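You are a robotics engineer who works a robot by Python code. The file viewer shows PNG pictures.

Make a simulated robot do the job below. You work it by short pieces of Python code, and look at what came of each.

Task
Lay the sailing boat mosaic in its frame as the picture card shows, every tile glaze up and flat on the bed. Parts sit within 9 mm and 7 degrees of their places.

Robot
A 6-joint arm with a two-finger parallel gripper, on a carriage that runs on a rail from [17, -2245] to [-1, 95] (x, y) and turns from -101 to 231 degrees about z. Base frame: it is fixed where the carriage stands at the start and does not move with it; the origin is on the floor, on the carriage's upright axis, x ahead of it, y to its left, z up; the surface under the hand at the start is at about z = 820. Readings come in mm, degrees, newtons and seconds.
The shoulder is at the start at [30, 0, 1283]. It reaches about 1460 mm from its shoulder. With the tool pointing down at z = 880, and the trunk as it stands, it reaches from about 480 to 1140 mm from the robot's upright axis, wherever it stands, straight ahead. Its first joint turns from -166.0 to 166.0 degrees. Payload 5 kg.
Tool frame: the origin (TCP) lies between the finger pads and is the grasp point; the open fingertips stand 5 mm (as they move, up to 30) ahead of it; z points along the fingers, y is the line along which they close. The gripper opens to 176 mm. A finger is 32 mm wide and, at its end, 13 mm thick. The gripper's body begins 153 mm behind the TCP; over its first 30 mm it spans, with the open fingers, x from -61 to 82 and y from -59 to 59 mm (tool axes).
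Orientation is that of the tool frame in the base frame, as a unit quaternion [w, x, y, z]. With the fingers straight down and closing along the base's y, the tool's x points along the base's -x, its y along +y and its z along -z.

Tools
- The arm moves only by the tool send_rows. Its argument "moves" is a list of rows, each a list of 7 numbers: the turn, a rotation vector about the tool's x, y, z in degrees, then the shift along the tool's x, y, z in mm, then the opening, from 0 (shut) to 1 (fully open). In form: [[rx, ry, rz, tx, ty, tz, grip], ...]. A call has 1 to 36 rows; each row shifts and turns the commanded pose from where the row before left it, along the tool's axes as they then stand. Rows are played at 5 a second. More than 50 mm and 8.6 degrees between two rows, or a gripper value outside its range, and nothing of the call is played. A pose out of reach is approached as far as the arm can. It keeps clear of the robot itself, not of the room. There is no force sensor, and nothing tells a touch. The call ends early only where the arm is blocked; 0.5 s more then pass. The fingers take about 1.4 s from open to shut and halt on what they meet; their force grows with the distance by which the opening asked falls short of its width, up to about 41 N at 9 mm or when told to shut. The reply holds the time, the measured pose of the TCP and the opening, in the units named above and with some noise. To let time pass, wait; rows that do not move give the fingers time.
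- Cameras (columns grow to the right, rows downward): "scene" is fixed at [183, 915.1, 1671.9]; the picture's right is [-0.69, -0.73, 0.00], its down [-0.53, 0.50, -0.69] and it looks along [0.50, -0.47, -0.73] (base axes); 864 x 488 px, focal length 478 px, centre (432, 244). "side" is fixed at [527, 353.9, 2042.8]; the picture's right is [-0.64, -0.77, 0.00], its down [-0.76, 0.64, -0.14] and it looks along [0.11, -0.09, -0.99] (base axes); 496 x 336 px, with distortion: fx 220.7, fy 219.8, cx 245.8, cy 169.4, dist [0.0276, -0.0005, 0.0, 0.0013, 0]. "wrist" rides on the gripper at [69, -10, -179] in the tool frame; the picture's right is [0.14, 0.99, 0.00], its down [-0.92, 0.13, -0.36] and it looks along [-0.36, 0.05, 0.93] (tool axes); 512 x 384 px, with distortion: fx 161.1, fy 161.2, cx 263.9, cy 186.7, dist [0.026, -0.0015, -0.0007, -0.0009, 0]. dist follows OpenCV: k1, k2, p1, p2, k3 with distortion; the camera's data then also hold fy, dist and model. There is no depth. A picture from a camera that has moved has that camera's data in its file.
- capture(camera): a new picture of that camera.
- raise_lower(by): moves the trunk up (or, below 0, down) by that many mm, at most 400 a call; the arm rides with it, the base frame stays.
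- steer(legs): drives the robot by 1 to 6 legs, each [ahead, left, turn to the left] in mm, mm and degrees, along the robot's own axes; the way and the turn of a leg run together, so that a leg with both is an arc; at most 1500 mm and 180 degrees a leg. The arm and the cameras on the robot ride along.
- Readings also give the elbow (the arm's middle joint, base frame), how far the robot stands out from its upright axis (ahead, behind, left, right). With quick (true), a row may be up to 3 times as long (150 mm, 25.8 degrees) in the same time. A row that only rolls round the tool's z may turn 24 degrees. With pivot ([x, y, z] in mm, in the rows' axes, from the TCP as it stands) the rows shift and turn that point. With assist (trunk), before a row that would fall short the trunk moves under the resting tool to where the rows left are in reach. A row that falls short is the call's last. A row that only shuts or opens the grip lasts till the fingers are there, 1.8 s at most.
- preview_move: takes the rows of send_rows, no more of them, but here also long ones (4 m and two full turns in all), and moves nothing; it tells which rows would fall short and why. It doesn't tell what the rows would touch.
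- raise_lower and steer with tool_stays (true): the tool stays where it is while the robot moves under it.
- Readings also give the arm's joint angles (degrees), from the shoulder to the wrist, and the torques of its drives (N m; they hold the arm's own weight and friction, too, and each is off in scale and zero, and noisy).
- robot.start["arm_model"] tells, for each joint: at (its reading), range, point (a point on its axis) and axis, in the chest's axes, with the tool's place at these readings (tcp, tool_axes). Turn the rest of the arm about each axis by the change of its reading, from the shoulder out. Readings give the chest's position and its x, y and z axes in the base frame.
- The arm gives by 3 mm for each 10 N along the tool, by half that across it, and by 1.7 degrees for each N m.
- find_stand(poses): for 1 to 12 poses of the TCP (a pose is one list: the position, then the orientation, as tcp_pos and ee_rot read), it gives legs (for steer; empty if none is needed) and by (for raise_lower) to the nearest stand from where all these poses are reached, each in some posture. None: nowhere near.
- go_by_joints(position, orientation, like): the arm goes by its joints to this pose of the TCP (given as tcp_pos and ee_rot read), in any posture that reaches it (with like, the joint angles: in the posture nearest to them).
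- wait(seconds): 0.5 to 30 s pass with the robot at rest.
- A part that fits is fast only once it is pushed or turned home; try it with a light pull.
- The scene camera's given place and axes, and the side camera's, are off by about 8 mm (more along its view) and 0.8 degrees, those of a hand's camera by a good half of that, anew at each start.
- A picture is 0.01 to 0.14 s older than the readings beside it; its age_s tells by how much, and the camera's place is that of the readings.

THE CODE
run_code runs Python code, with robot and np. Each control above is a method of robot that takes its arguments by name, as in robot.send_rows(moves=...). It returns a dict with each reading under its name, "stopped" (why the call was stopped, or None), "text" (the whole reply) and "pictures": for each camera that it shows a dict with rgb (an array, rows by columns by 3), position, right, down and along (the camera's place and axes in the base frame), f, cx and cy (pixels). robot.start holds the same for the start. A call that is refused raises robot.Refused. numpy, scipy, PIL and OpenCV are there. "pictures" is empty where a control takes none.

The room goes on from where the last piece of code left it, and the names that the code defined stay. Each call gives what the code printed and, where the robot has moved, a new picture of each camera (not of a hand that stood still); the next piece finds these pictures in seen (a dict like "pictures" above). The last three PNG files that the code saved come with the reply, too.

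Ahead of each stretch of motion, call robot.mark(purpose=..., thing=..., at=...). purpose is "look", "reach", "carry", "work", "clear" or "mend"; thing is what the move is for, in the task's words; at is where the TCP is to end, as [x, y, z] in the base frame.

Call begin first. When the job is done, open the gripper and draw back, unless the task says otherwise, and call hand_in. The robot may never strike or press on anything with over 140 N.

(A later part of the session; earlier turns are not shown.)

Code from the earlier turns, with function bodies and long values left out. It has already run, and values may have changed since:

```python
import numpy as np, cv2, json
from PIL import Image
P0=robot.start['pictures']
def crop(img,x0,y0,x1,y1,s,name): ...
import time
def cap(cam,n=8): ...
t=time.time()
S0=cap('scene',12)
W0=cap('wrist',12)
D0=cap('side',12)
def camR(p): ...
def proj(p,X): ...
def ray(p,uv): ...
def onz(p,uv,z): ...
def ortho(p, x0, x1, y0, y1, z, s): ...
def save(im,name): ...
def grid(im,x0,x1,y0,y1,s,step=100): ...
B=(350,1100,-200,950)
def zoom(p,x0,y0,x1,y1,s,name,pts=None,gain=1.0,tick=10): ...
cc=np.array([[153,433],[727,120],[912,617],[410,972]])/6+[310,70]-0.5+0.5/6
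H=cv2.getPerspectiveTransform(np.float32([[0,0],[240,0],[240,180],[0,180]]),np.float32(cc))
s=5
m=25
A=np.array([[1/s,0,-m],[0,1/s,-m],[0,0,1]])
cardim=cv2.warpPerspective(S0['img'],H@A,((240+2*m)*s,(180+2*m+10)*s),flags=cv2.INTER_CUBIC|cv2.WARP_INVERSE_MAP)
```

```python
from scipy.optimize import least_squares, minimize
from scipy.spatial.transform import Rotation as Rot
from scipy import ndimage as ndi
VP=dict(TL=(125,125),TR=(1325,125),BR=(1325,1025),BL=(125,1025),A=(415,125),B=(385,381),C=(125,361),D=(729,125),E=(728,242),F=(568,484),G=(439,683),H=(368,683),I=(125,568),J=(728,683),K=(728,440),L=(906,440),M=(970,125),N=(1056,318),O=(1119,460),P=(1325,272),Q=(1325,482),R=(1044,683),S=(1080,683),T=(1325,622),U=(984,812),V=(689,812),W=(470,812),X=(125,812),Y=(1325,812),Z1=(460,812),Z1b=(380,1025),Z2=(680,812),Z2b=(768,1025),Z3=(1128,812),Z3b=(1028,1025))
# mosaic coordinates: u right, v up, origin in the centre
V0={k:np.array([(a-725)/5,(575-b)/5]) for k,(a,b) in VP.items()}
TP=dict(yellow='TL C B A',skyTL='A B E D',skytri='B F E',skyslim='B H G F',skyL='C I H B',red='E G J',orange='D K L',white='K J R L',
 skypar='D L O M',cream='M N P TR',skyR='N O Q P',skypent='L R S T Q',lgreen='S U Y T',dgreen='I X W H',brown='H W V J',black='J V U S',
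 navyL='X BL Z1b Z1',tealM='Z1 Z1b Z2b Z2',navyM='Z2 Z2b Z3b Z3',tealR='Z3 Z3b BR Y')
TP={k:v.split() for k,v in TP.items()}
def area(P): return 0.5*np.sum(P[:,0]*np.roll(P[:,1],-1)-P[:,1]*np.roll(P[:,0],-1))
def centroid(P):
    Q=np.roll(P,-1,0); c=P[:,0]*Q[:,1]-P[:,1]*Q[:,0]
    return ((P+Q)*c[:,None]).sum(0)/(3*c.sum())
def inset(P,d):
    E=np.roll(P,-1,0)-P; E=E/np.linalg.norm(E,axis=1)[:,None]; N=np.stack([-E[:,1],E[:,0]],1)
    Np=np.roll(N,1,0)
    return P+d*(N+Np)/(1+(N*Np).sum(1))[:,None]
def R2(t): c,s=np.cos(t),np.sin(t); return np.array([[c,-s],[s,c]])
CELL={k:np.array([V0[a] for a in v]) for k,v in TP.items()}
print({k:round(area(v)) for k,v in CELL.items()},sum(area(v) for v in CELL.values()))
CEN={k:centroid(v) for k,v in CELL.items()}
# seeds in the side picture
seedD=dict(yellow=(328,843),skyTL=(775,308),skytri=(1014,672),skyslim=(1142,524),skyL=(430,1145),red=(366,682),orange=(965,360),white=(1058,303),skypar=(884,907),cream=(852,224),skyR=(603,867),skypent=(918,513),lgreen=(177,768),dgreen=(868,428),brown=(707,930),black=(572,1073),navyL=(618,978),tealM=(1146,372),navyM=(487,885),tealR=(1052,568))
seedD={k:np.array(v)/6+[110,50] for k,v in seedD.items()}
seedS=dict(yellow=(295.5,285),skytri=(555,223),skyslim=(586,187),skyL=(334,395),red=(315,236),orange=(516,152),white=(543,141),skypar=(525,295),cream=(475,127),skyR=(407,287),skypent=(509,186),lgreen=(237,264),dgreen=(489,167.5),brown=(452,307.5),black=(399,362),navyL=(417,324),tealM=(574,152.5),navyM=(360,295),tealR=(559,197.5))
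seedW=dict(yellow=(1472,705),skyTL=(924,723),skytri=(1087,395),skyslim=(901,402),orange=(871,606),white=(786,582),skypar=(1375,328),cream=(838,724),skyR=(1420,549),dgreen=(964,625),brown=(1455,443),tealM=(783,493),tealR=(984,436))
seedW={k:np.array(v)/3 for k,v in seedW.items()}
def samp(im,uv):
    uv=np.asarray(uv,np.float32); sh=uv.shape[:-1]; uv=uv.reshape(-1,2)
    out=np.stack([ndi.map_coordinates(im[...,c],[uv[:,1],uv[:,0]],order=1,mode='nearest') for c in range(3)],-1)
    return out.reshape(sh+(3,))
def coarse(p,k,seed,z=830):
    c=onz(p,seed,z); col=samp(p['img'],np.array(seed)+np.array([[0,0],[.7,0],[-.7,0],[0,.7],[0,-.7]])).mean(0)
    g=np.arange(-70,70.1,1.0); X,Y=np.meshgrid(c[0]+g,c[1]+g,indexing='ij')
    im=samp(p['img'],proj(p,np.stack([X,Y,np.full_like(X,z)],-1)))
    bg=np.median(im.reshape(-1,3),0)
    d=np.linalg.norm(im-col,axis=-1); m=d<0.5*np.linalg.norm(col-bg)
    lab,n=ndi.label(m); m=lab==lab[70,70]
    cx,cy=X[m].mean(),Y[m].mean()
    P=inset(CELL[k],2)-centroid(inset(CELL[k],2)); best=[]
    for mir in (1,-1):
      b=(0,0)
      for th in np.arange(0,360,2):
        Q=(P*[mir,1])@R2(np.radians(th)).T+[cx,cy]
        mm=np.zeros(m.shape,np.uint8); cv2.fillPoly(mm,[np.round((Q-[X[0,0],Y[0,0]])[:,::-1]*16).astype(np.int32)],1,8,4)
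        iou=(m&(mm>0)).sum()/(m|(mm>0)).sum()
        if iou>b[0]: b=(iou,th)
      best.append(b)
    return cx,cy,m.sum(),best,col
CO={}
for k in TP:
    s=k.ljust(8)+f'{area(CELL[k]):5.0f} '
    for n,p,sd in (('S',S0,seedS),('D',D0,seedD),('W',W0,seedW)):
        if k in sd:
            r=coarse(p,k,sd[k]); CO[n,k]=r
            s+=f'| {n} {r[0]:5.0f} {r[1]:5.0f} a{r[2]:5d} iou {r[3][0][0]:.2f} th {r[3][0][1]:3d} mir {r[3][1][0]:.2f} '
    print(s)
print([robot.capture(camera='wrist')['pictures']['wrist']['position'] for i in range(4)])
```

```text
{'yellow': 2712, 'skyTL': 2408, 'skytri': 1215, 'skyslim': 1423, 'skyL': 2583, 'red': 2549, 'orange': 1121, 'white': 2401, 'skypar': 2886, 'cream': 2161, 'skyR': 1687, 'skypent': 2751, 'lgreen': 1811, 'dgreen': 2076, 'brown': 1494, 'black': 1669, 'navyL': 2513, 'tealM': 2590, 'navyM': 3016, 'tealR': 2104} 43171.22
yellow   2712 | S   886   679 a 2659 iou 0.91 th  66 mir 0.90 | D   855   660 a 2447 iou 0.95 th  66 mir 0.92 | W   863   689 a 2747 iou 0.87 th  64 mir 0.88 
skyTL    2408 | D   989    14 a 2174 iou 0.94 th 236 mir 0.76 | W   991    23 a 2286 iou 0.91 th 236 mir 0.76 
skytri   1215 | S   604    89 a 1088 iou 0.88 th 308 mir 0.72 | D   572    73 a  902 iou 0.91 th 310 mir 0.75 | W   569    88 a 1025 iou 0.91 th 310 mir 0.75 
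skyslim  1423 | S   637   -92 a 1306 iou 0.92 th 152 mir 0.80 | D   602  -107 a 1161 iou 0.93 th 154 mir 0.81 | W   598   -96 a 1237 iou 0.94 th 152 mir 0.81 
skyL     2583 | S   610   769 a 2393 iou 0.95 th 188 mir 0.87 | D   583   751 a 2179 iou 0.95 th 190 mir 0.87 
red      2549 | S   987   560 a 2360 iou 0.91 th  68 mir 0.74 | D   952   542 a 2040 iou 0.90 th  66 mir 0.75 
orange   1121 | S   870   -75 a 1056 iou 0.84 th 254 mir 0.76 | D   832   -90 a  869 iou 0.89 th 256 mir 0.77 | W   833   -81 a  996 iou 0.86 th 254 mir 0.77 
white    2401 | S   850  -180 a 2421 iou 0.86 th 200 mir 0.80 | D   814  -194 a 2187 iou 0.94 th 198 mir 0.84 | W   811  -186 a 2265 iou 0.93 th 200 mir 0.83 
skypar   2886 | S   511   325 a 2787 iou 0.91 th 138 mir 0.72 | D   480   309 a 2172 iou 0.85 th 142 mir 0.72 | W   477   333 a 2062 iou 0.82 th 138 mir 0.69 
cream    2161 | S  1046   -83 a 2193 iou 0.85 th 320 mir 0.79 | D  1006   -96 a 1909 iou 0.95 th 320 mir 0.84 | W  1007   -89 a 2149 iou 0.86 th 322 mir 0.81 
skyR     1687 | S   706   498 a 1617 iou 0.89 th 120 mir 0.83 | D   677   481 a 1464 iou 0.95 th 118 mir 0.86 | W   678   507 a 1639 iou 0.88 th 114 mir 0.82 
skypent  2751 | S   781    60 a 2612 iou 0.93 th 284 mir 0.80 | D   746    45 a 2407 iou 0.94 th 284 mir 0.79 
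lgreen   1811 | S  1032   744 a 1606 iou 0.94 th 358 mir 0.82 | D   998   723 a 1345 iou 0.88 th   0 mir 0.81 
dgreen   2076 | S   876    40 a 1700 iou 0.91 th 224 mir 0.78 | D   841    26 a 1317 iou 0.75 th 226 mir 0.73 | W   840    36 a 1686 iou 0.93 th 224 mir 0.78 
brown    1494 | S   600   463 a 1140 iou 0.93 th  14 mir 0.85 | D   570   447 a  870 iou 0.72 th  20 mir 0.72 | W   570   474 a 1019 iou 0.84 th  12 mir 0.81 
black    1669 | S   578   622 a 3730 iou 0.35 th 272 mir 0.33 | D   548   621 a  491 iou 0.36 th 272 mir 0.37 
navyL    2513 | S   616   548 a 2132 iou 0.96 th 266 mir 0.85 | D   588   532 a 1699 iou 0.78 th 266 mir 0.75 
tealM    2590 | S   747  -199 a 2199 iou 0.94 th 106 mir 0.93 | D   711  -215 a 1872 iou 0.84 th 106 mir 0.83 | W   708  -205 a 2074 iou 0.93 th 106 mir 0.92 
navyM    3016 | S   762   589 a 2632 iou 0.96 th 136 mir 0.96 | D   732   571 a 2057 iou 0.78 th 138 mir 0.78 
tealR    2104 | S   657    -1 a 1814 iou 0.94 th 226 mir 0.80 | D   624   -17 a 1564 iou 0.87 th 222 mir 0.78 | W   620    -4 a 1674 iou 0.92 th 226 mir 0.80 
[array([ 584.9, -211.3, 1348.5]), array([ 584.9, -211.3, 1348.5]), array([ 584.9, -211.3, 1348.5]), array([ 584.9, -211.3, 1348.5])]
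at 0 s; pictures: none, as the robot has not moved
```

```python
def tool_R(q): return Rot.from_quat([q[1],q[2],q[3],q[0]]).as_matrix()
def lin(im): return im
def meas_edges(p,P3,col=None,rng=2.5,mincon=14,nseg=None,closed=True,w=1.6,coltol=0.22):
    """edge points of the face P3 (ccw from above); returns list of (edge, uv, contrast)"""
    im=p['img']; uv=proj(p,P3); n=len(P3); out=[]; cen=uv.mean(0)
    H_,W_=im.shape[:2]
    if col is None:
        c3=P3.mean(0); col=np.median(samp(im,proj(p,np.vstack([c3,c3+0.35*(P3-c3)]))),0)
    ts=np.arange(-rng-w-0.5,rng+w+0.51,0.2)
    for i in range(n):
        a,b=P3[i],P3[(i+1)%n]; L=np.linalg.norm(uv[(i+1)%n]-uv[i])
        if L<5: continue
        # keep clear of the corners
        def marg(j):
            e1=uv[(j+1)%n]-uv[j]; e2=uv[j-1]-uv[j]
            an=np.arccos(np.clip(e1@e2/np.linalg.norm(e1)/np.linalg.norm(e2),-1,1))
            return max(1.5,min(2.6/np.tan(min(an,1.5)),0.55*L))
        f0,f1=marg(i)/L,1-marg((i+1)%n)/L
        if f1-f0<0.08: continue
        m=nseg or int(np.clip((f1-f0)*L/4,1,5))
        for s in range(m):
            fs=f0+(f1-f0)*(s+(np.arange(8)+.5)/8)/m
            q=proj(p,a+fs[:,None]*(b-a)); d=q[-1]-q[0]; d/=np.linalg.norm(d); nn=np.array([d[1],-d[0]])
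            if nn@(q.mean(0)-cen)<0: nn=-nn
            if q.min()<4 or q[:,0].max()>W_-5 or q[:,1].max()>H_-5: continue
            pr=samp(im,q[:,None,:]+ts[None,:,None]*nn).mean(0)
            k=int(round(w/0.2)); best=None
            sc=np.linalg.norm(pr[:-2*k]-pr[2*k:],axis=1)
            g=np.linalg.norm(pr[k-2:-k-2]-pr[k+2:len(pr)-k+2],axis=1)
            ok=np.linalg.norm(pr[:-2*k]-col,axis=1)<coltol*np.linalg.norm(col)+6
            ok&=np.linalg.norm(pr[2*k:]-col,axis=1)>np.linalg.norm(pr[:-2*k]-col,axis=1)+mincon*0.6
            if not ok.any(): continue
            j=np.argmax(np.where(ok,g,0))+k
            ci,co=pr[j-k],pr[j+k]; con=np.linalg.norm(ci-co)
            if con<mincon: continue
            al=(pr[j-k:j+k+1]-co)@(ci-co)/con**2
            z=np.where((al[:-1]>=0.5)&(al[1:]<0.5))[0]
            if len(z)==0: continue
            z=z[np.argmin(abs(z-k))]; t=ts[j-k+z]+0.2*(al[z]-0.5)/(al[z]-al[z+1])
            if abs(t)>rng: continue
            out.append((i,q.mean(0)+t*nn,con))
    return out
# ---------- model ----------
VN=list(V0); 
class M: pass
M.par={}; M.pri={}
def setp(name,val,sig=None,mean=None):
    M.par[name]=np.atleast_1d(np.array(val,float))
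    if sig is not None: M.pri[name]=(np.atleast_1d(np.array(val if mean is None else mean,float)),np.broadcast_to(np.array(sig,float),M.par[name].shape).copy())
setp('c_scene',np.zeros(6),[8,8,12,.8,.8,.8]); setp('c_side',np.zeros(6),[8,8,12,.8,.8,.8]); setp('c_wrist',np.zeros(6),[4,4,5,.45,.45,.45])
setp('ztop',830,4); setp('scale',[1,1],0.05); setp('inset',2,2)
for c in('scene','side','wrist'): setp('b_'+c,0,0.15)
for v in VN: setp('v_'+v,[0,0],[1e-3 if abs(V0[v][0])==120 else .6,1e-3 if abs(V0[v][1])==90 else .6])
VIEWS={}
def addview(name,p,cam):
    p['cam']=cam; p['R0']=camR(p); p['pos0']=np.array(p['position'],float); p['name']=name; VIEWS[name]=p
    if cam=='wrist': setp('n_'+name,np.zeros(6),[.4,.4,.4,.08,.08,.08])
def cview(p,par=None):
    par=par or M.par; c=par['c_'+p['cam']]
    if p['cam']=='wrist': c=c+par.get('n_'+p['name'],0)
    q={k:p[k] for k in('f','fy','cx','cy','dist','img') if k in p}
    q['position']=p['pos0']+c[:3]@p['R0']; q['R']=Rot.from_rotvec(np.radians(c[3:])).as_matrix().T@p['R0']
    return q
def cell(k,par=None):
    par=par or M.par
    return np.array([V0[a]+par['v_'+a] for a in TP[k]])*par['scale']
def shape(k,par=None):
    par=par or M.par
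    return inset(cell(k,par),par['inset'][0])-CEN[k]*par['scale']
def tile3(k,pose,z,par=None):
    P=shape(k,par)@R2(np.radians(pose[2])).T+pose[:2]
    return np.c_[P,np.full(len(P),z)]
addview('S0',S0,'scene'); addview('D0',D0,'side'); addview('W0',W0,'wrist')
# coarse: centres only
for k in TP:
    r=CO['D',k]; setp('t_'+k,[r[0],r[1],r[3][0][1]])
obsC=[(n+'0',k,proj(VIEWS[n+'0'],[r[0],r[1],830])) for (n,k),r in CO.items() if r[3][0][0]>0.7]
def solve(fn,names,loss='soft_l1',verbose=False,cov=False,nfev=30):
    sz=[len(M.par[n]) for n in names]; x0=np.concatenate([M.par[n] for n in names]); ix=np.cumsum([0]+sz)
    def unpack(x):
        par=dict(M.par)
        for i,n in enumerate(names): par[n]=x[ix[i]:ix[i+1]]
        return par
    def f(x):
        par=unpack(x); r=fn(par)
        if loss: r=np.sign(r)*np.sqrt(2*np.log1p(r*r/4)*2)
        return np.concatenate([r]+[(par[n]-M.pri[n][0])/M.pri[n][1] for n in names if n in M.pri])
    x=x0.copy(); lam=1e-4
    for it in range(nfev):
        r=f(x); J=np.stack([(f(x+1e-4*np.eye(len(x))[i])-r)/1e-4 for i in range(len(x))],1)
        A=J.T@J; g=J.T@r
        for tr in range(8):
            dx=-np.linalg.solve(A+lam*np.diag(np.diag(A))+1e-9*np.eye(len(x)),g); r2=f(x+dx)
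            if r2@r2<=r@r: lam/=10; break
            lam*=20
        else: break
        x=x+dx
        if r@r-r2@r2<0.02: break
    par=unpack(x)
    for n in names: M.par[n]=par[n].copy()
    sd=np.sqrt(np.diag(np.linalg.inv(A+1e-9*np.eye(len(x)))))
    M.sd={n:sd[ix[i]:ix[i+1]] for i,n in enumerate(names)}
    return fn(M.par)
def fC(par):
    cv={n:cview(p,par) for n,p in VIEWS.items()}
    return np.concatenate([(proj(cv[n],[*par['t_'+k][:2],par['ztop'][0]])-uv)/0.4 for n,k,uv in obsC])
r=solve(fC,['c_scene','c_side','c_wrist','ztop']+['t_'+k for k in TP])
np.set_printoptions(precision=2,suppress=True,linewidth=170)
print(r.std()*0.4)
for n in['c_scene','c_side','c_wrist','ztop']: print(n,M.par[n],M.sd[n])
cs=cview(S0)
M.par['t_black'][:2]=onz(cs,seedS['black'],M.par['ztop'][0])[:2]
zoom(S0,200,100,620,430,3.5,'a.png',[proj(cs,tile3(k,M.par['t_'+k],M.par['ztop'][0])) for k in TP],gain=1.3)
```

```text
0.05404161080707383
c_scene [ 5.77  0.26 -7.27 -0.39  1.02  0.33] [5.91 4.91 7.97 0.17 0.23 0.25]
c_side [-2.74  1.58 -5.54  0.02 -0.2   0.42] [6.39 6.55 6.74 0.32 0.32 0.3 ]
c_wrist [-0.38  0.18  4.93 -0.3  -0.42 -0.19] [3.76 3.68 3.59 0.22 0.19 0.27]
ztop [831.78] [3.43]
at 0 s; pictures: a.png
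```

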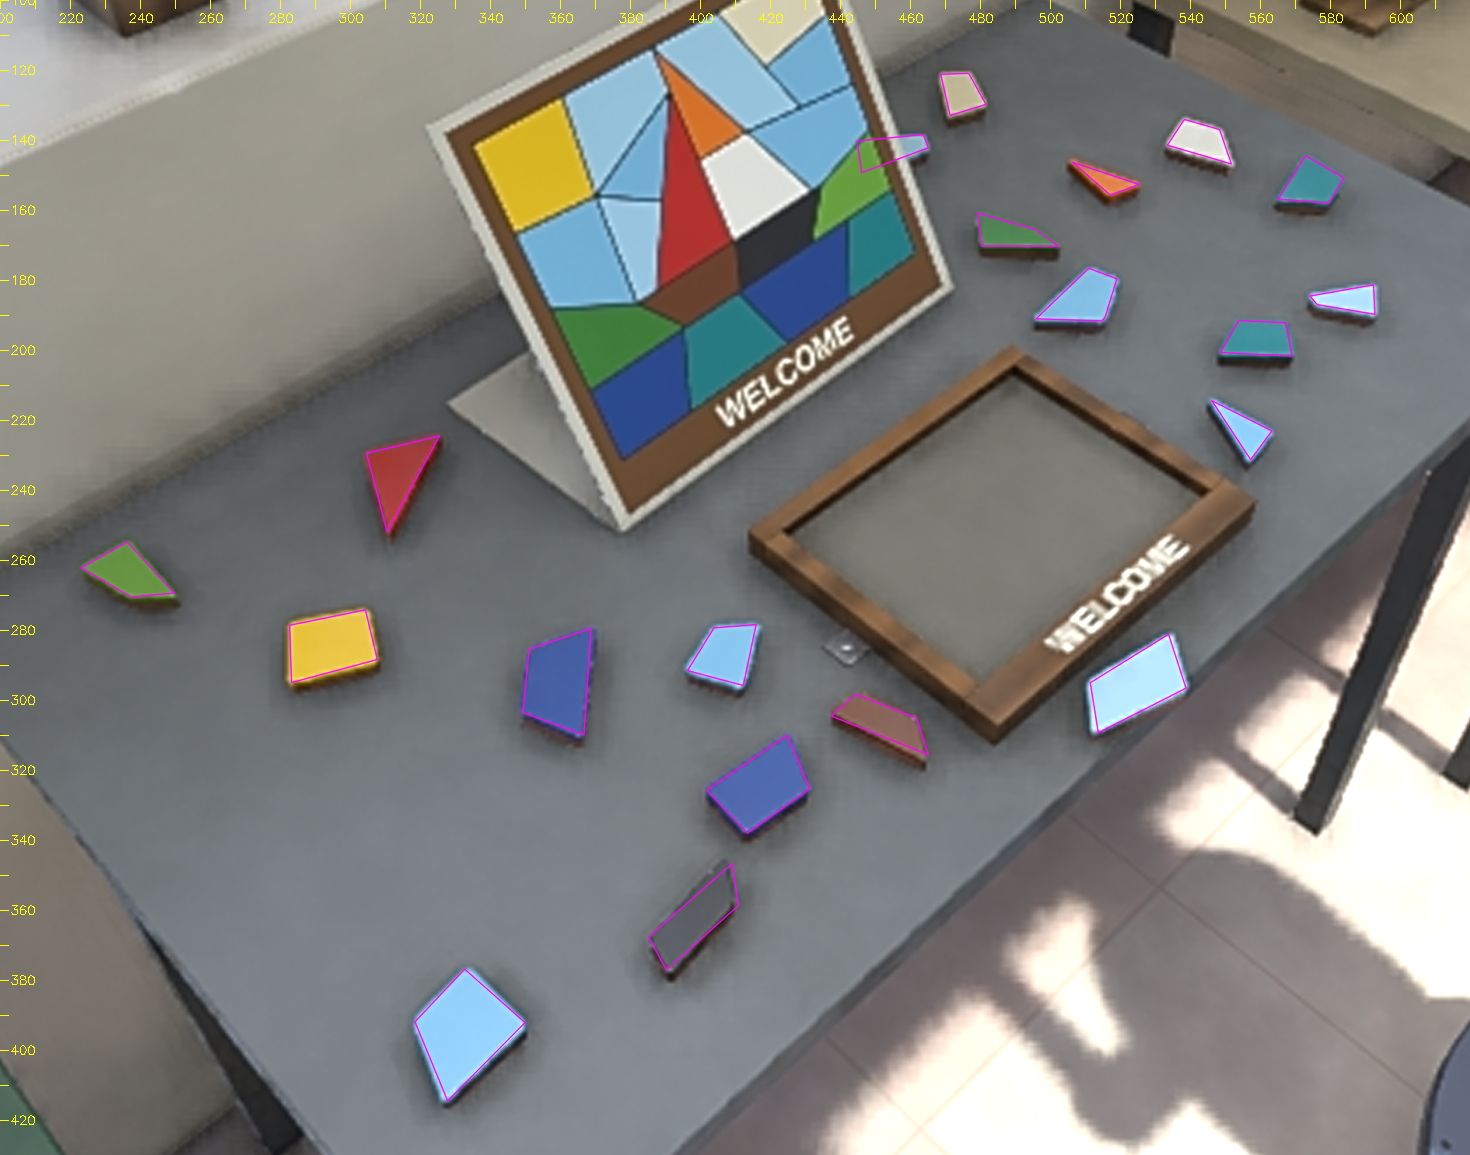

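```python
OBS={}   # (view, tile) -> (pose parameter, z parameter, edges, points, sigma)
def observe(vn,k,pn=None,zn='ztop',rng=2.0,sig=0.2,**kw):
    pn=pn or 't_'+k; cv=cview(VIEWS[vn]); P3=tile3(k,M.par[pn],M.par[zn][0])
    c=(P3-cv['position'])@cv['R'].T
    if (c[:,2]<30).any() or (np.hypot(c[:,0],c[:,1])/c[:,2]>2.0).any(): return 0
    e=meas_edges(cv,P3,rng=rng,**kw)
    if len(e)<3: OBS.pop((vn,k),None); return 0
    OBS[vn,k]=(pn,zn,np.array([a[0] for a in e]),np.array([a[1] for a in e]),sig*np.sqrt(1+(30/np.array([a[2] for a in e]))**2))
    return len(e)
def edge_res(cv,P3,ei,uv,bias=0):
    """signed px distance of the measured points outside their edges"""
    a=P3[ei]-cv['position']; b=np.roll(P3,-1,0)[ei]-cv['position']
    n=np.cross(a,b); d=uv if uv.shape[1]==3 else None
    n=n@cv['R'].T
    return (n*d).sum(1)/np.hypot(n[:,0],n[:,1])*cv['f']-bias
RAYS={}
def camrays(vn,uv):
    key=(vn,uv.tobytes())
    if key not in RAYS:
        p=VIEWS[vn]; q={k:p[k] for k in('f','fy','cx','cy','dist') if k in p}; q['R']=np.eye(3); RAYS[key]=ray(q,uv)
    return RAYS[key]
def fE(par,keys=None,raw=False):
    keys=keys or list(OBS); cv={}; sh={}; out=[]
    for vn,k in keys:
        pn,zn,ei,uv,sg=OBS[vn,k]
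        if vn not in cv: cv[vn]=cview(VIEWS[vn],par)
        if (k,pn,zn) not in sh: sh[k,pn,zn]=tile3(k,par[pn],par[zn][0],par)
        r=edge_res(cv[vn],sh[k,pn,zn],ei,camrays(vn,uv),par['b_'+VIEWS[vn]['cam']][0])
        out.append(r if raw else r/sg)
    return out if raw else np.concatenate(out)
# sign check
cv=cview(S0); P3=tile3('yellow',M.par['t_yellow'],830); big=P3.mean(0)+(P3-P3.mean(0))*1.2
print(edge_res(cv,P3,np.array([0]),camrays('S0',proj(cv,(big[:1]+big[1:2])/2))))
M.par['inset'][:]=1.3
for it in range(3):
    for vn,sd in(('S0',seedS),('D0',seedD),('W0',seedW)):
        for k in sd: observe(vn,k,rng=1.5)
    names=['c_scene','c_side','c_wrist','ztop','inset','scale','b_scene','b_side','b_wrist']+['t_'+k for k in TP]+(['v_'+v for v in VN] if it else [])
    t=time.time(); r=solve(fE,names,nfev=5); print(len(r),r.std(),time.time()-t)
for n in names[:9]: print(n,M.par[n],M.sd[n])
print(M.par['scale']*[240,180])
for k in TP: print(k,M.par['t_'+k])
print({v:M.par['v_'+v].round(1).tolist() for v in VN})
```

```text
[2.34]
401 1.019413696761481 1.3639869689941406
402 0.7944834287621645 1.8858273029327393
397 0.7960907830362363 1.4296350479125977
c_scene [ 6.07  0.28 -6.08 -0.34  1.    0.37] [5.53 3.92 7.21 0.07 0.19 0.2 ]
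c_side [-2.76  2.1  -5.45  0.09 -0.19  0.44] [4.8  5.08 6.4  0.21 0.19 0.28]
c_wrist [-0.33  0.42  4.41 -0.33 -0.5  -0.14] [3.63 3.54 3.38 0.08 0.12 0.25]
ztop [831.51] [3.34]
inset [1.45] [0.29]
scale [1.   1.01] [0.01 0.01]
b_scene [0.34] [0.06]
b_side [-0.02] [0.04]
b_wrist [0.22] [0.05]
[239.97 181.26]
yellow [862.91 665.11  64.19]
skyTL [993.34  16.7  233.11]
skytri [575.31  79.77 308.84]
skyslim [ 604.04 -102.21  153.44]
skyL [590.82 758.14 187.79]
red [960.43 546.06  67.58]
orange [836.86 -86.81 254.53]
white [ 814.86 -191.26  198.6 ]
skypar [485.36 316.65 139.95]
cream [1009.82  -94.6   320.07]
skyR [681.92 487.95 116.44]
skypent [749.66  49.02 283.24]
lgreen [1007.64  728.31   -1.42]
dgreen [844.    28.27 224.1 ]
brown [576.32 454.07  13.69]
black [557.01 623.98 278.13]
navyL [594.6  538.43 265.72]
tealM [ 711.87 -209.59  105.64]
navyM [738.86 576.46 135.11]
tealR [626.   -11.31 224.68]
{'TL': [-0.0, 0.0], 'TR': [0.0, 0.0], 'BR': [-0.0, 0.0], 'BL': [0.0, 0.0], 'A': [0.2, 0.0], 'B': [0.4, -0.7], 'C': [-0.0, -0.4], 'D': [-0.7, 0.0], 'E': [0.2, -0.4], 'F': [0.3, -0.3], 'G': [0.2, 0.1], 'H': [-0.1, -0.6], 'I': [-0.0, -1.0], 'J': [-0.5, -0.5], 'K': [-0.5, 0.0], 'L': [0.1, -0.4], 'M': [0.1, 0.0], 'N': [-0.9, -0.2], 'O': [-0.1, -0.8], 'P': [0.0, 0.0], 'Q': [0.0, -0.3], 'R': [0.3, -0.1], 'S': [0.1, -0.5], 'T': [0.0, -0.3], 'U': [-0.2, 0.2], 'V': [-0.2, 0.1], 'W': [0.2, 0.5], 'X': [0.0, -0.5], 'Y': [-0.0, -0.3], 'Z1': [0.1, -1.4], 'Z1b': [-0.4, 0.0], 'Z2': [-0.4, -1.2], 'Z2b': [-0.1, 0.0], 'Z3': [0.1, -1.6], 'Z3b': [0.1, 0.0]}
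at 0 s; pictures: none, as the robot has not moved
```

```python
zoom(S0,405,190,565,320,9,'a.png',gain=1.6,tick=5)
zoom(W0,355,95,500,205,9,'b.png',gain=1.4,tick=5)
zoom(S0,270,260,440,425,8,'c.png',gain=1.6,tick=5)
```

```text
at 0 s; pictures: a.png, b.png, c.png
```

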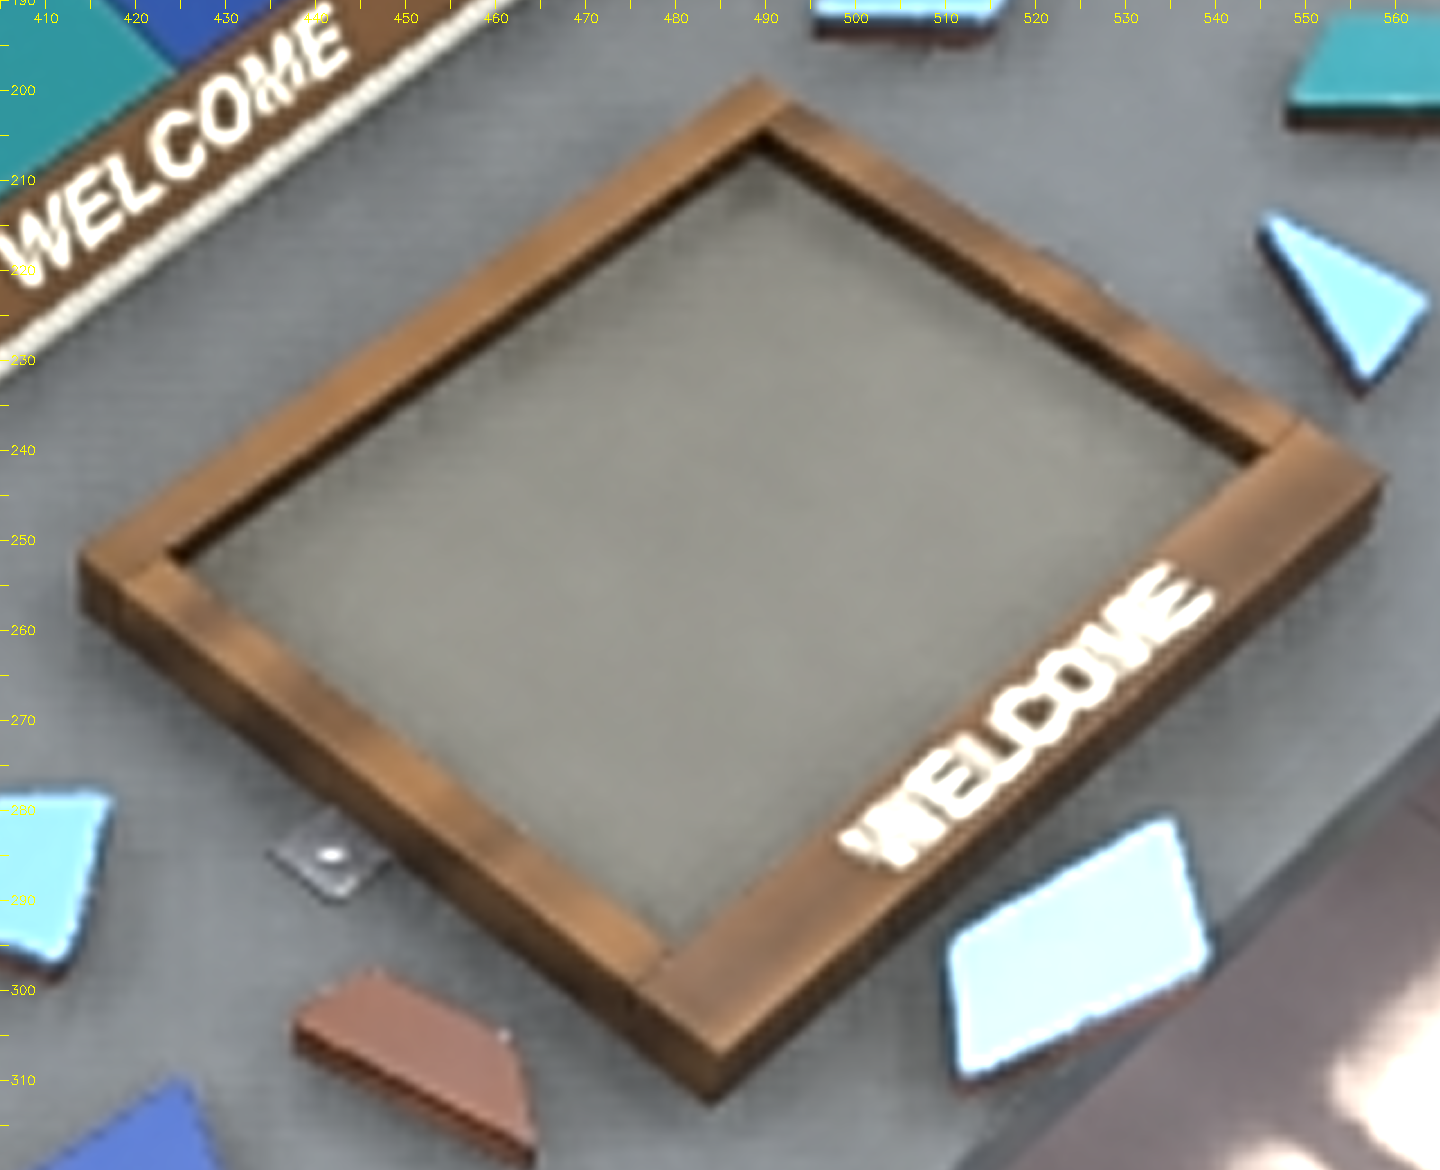

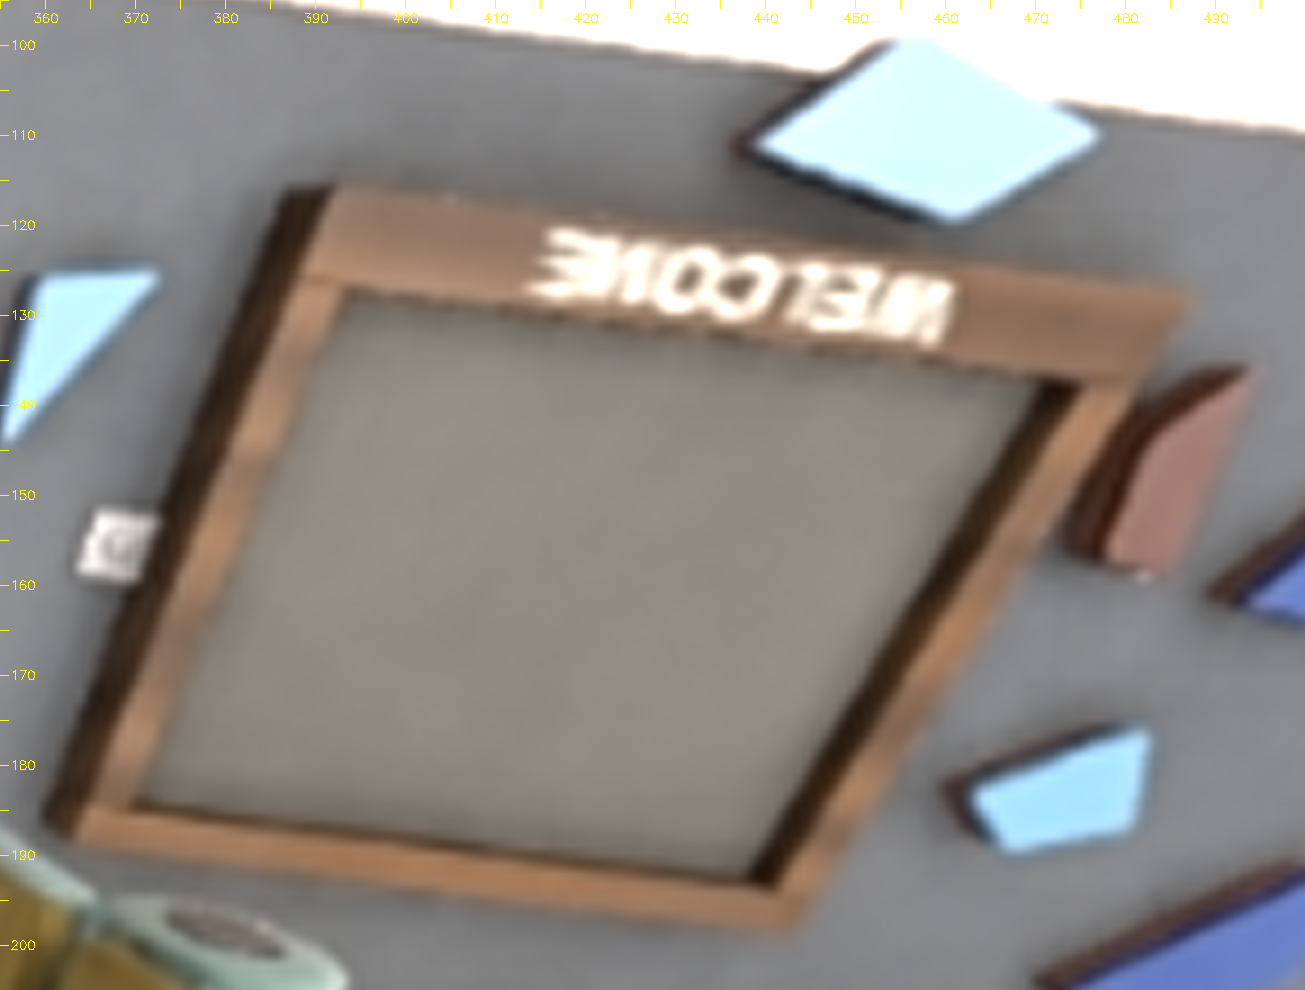

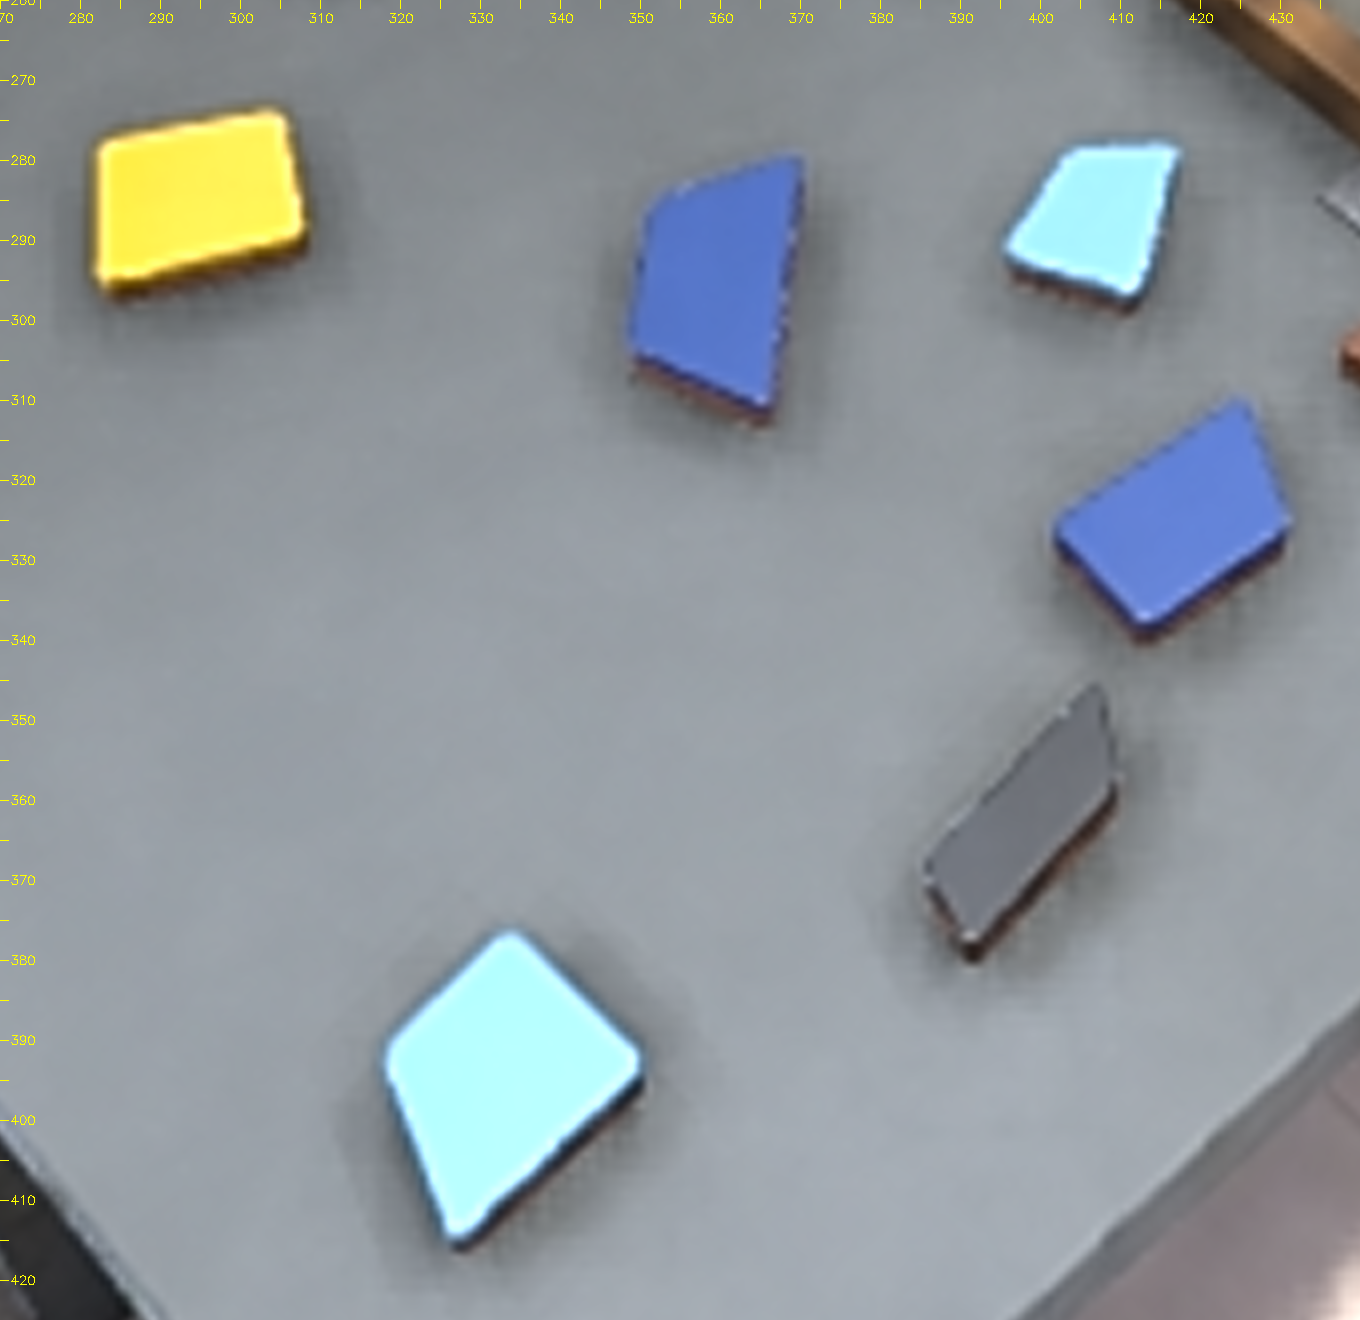

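```python
def meas_line(cv,a,b,f0=0.08,f1=0.92,rng=1.2,w=1.0,mincon=10,step=8,maxn=8):
    im=cv['img']; H_,W_=im.shape[:2]; out=[]
    ca=(np.array([a,b])-cv['position'])@cv['R'].T
    if (ca[:,2]<25).any(): return out
    L=np.linalg.norm(np.diff(proj(cv,a+np.array([f0,f1])[:,None]*(b-a)),axis=0))
    m=int(np.clip(L/step,1,maxn)); ts=np.arange(-rng-w-0.6,rng+w+0.61,0.2); k=int(round(w/0.2))
    for s in range(m):
        fs=f0+(f1-f0)*(s+(np.arange(12)+.5)/12)/m; X=a+fs[:,None]*(b-a)
        c=(X-cv['position'])@cv['R'].T
        if (np.hypot(c[:,0],c[:,1])/c[:,2]>2.0).any(): continue
        q=proj(cv,X); d=q[-1]-q[0]; d/=np.linalg.norm(d); nn=np.array([d[1],-d[0]])
        if q.min()<4 or q[:,0].max()>W_-5 or q[:,1].max()>H_-5: continue
        pr=samp(im,q[:,None,:]+ts[None,:,None]*nn).mean(0)
        g=np.linalg.norm(pr[k-2:-k-2]-pr[k+2:len(pr)-k+2],axis=1); j=np.argmax(g)+k
        ci,co=pr[j-k],pr[j+k]; con=np.linalg.norm(ci-co)
        if con<mincon: continue
        al=(pr[j-k:j+k+1]-co)@(ci-co)/con**2
        z=np.where((al[:-1]>=0.5)&(al[1:]<0.5))[0]
        if len(z)==0: continue
        z=z[np.argmin(abs(z-k))]; t=ts[j-k+z]+0.2*(al[z]-0.5)/(al[z]-al[z+1])
        if abs(t)>rng: continue
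        out.append((q[5:7].mean(0)+t*nn,con,np.sign(ci.sum()-co.sum()),ci,co))
    return out
cs=cview(S0)
fi=onz(cs,np.array([[165,552],[763,124],[1270,450],[670,950]])/9+[405,190],838); fo=onz(cs,np.array([[80,555],[760,75],[1387,478],[712,1052]])/9+[405,190],838)
print(fi,fo)
# frame: centre x,y, heading of the mosaic's u axis; inner w,h; rim left,right,top,bottom; heights
setp('fr',[*fi.mean(0)[:2],-90]); setp('frs',[240,180,15,15,15,27],5); setp('zwall',839,6); setp('zbed',828,6); setp('ztab',821,3)
def f2w(P,z,par=None):
    par=par or M.par; P=np.asarray(P,float); Q=P@R2(np.radians(par['fr'][2])).T+par['fr'][:2]
    return np.concatenate([Q,np.full(Q.shape[:-1]+(1,),z)],-1)
def frame3(which,par=None):
    par=par or M.par; w,h,l,r,t,b=par['frs']
    if which[0]=='i': P=[[-w/2,h/2],[-w/2,-h/2],[w/2,-h/2],[w/2,h/2]]
    else: P=[[-w/2-l,h/2+t],[-w/2-l,-h/2-b],[w/2+r,-h/2-b],[w/2+r,h/2+t]]
    return f2w(P,par[{'it':'zwall','ot':'zwall','ib':'zbed','ob':'ztab'}[which]][0],par)
FOBS={}
def facing(cv,P3,i):
    e=P3[(i+1)%len(P3)]-P3[i]; n=np.array([e[1],-e[0],0])/np.linalg.norm(e); v=cv['position']-(P3[i]+e/2)
    return n@v/v[2]
def observe_frame(vn,rng=1.2,which=('it','ot','ib','ob'),skip=(),sig=0.25):
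    cv=cview(VIEWS[vn])
    for wh in which:
        P3=frame3(wh); ei=[];uv=[];br=[]
        for i in range(4):
            if (wh,i) in skip: continue
            fc=facing(cv,P3,i)*(1 if wh[0]=='o' else -1)
            a,b=P3[i],P3[(i+1)%4]
            top=frame3(wh[0]+'t'); bot=frame3(wh[0]+'b')
            e=top[(i+1)%4]-top[i]; mid=top[i]+e/2
            q=proj(cv,[mid,mid+e*0.01,(bot[i]+bot[(i+1)%4])/2]); d=q[1]-q[0]; d/=np.linalg.norm(d); wpx=abs(d[0]*(q[2]-q[0])[1]-d[1]*(q[2]-q[0])[0])
            if wh[1]=='b' and (fc<0 or wpx<2.3): continue
            if wh[1]=='t' and fc>0 and wpx<2.3: continue
            for o in meas_line(cv,a,b,0.12,0.88,rng=rng):
                ei.append(i);uv.append(o[0]);br.append(o[2])
        if len(ei): FOBS[vn,wh]=(np.array(ei),np.array(uv),np.array(br),sig)
def fF(par,keys=None,raw=False):
    out=[];cv={}
    for vn,wh in (keys or list(FOBS)):
        ei,uv,br,sig=FOBS[vn,wh]
        if vn not in cv: cv[vn]=cview(VIEWS[vn],par)
        r=edge_res(cv[vn],frame3(wh,par),ei,camrays(vn,uv))
        r=r+br*par['b_'+VIEWS[vn]['cam']][0]*0.5*SGN
        out.append(r if raw else r/sig)
    return out if raw else np.concatenate(out)
SGN=0
def fAll(par): return np.concatenate([fE(par),fF(par)])
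FN=['fr','frs','zwall','zbed','ztab']
for rng in(2.2,1.4,1.0):
    for vn in('S0','D0','W0'): observe_frame(vn,rng)
    r=solve(fF,FN); print(r.std(),[M.par[n] for n in FN])
cs=cview(S0); cw=cview(W0)
zoom(S0,405,190,565,320,9,'a.png',[proj(cs,frame3(w)) for w in('it','ot','ib','ob')],gain=1.6,tick=5)
zoom(W0,355,95,500,205,9,'b.png',[proj(cw,frame3(w)) for w in('it','ot','ib','ob')],gain=1.4,tick=5)
print(M.sd)
for key,r in zip(FOBS,fF(M.par,raw=True)): print(key,{i:round(r[FOBS[key][0]==i].mean(),2) for i in set(FOBS[key][0])})
```

```text
[[730.88 392.24 838.  ]
 [732.49 151.08 838.  ]
 [551.3  151.17 838.  ]
 [551.21 393.66 838.  ]] [[745.59 409.13 838.  ]
 [747.23 135.48 838.  ]
 [523.23 136.89 838.  ]
 [524.03 409.01 838.  ]]
3.484732702093633 [array([638.59, 275.18, -89.78]), array([239.99, 181.58,  15.85,  16.29,  15.66,  21.35]), array([841.49]), array([830.68]), array([820.48])]
1.5620470676459184 [array([637.25, 275.03, -89.71]), array([240.46, 184.16,  15.92,  15.63,  15.77,  18.56]), array([841.44]), array([830.41]), array([819.64])]
0.7792570303992713 [array([637.07, 275.04, -89.72]), array([240.55, 184.61,  15.82,  15.55,  15.61,  18.36]), array([841.45]), array([830.34]), array([819.31])]
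{'fr': array([0.17, 0.14, 0.08]), 'frs': array([0.33, 0.33, 0.27, 0.31, 0.3 , 0.32]), 'zwall': array([0.13]), 'zbed': array([0.27]), 'ztab': array([0.41])}
('S0', 'it') {np.int64(0): np.float64(0.02), np.int64(1): np.float64(0.05), np.int64(2): np.float64(-0.1), np.int64(3): np.float64(-0.03)}
('S0', 'ot') {np.int64(0): np.float64(-0.02), np.int64(1): np.float64(-0.21), np.int64(2): np.float64(0.16), np.int64(3): np.float64(0.09)}
('S0', 'ib') {np.int64(2): np.float64(-0.05), np.int64(3): np.float64(0.04)}
('S0', 'ob') {np.int64(0): np.float64(0.01)}
('D0', 'it') {np.int64(1): np.float64(-0.15)}
('D0', 'ot') {np.int64(0): np.float64(-0.2), np.int64(1): np.float64(0.43), np.int64(2): np.float64(-0.18), np.int64(3): np.float64(-0.18)}
('W0', 'it') {np.int64(0): np.float64(-0.03), np.int64(2): np.float64(0.1)}
('W0', 'ot') {np.int64(0): np.float64(0.08), np.int64(1): np.float64(0.12), np.int64(2): np.float64(-0.0), np.int64(3): np.float64(-0.06)}
('W0', 'ib') {np.int64(0): np.float64(0.01)}
('W0', 'ob') {np.int64(2): np.float64(-0.03)}
at 0 s; pictures: a.png, b.png
```

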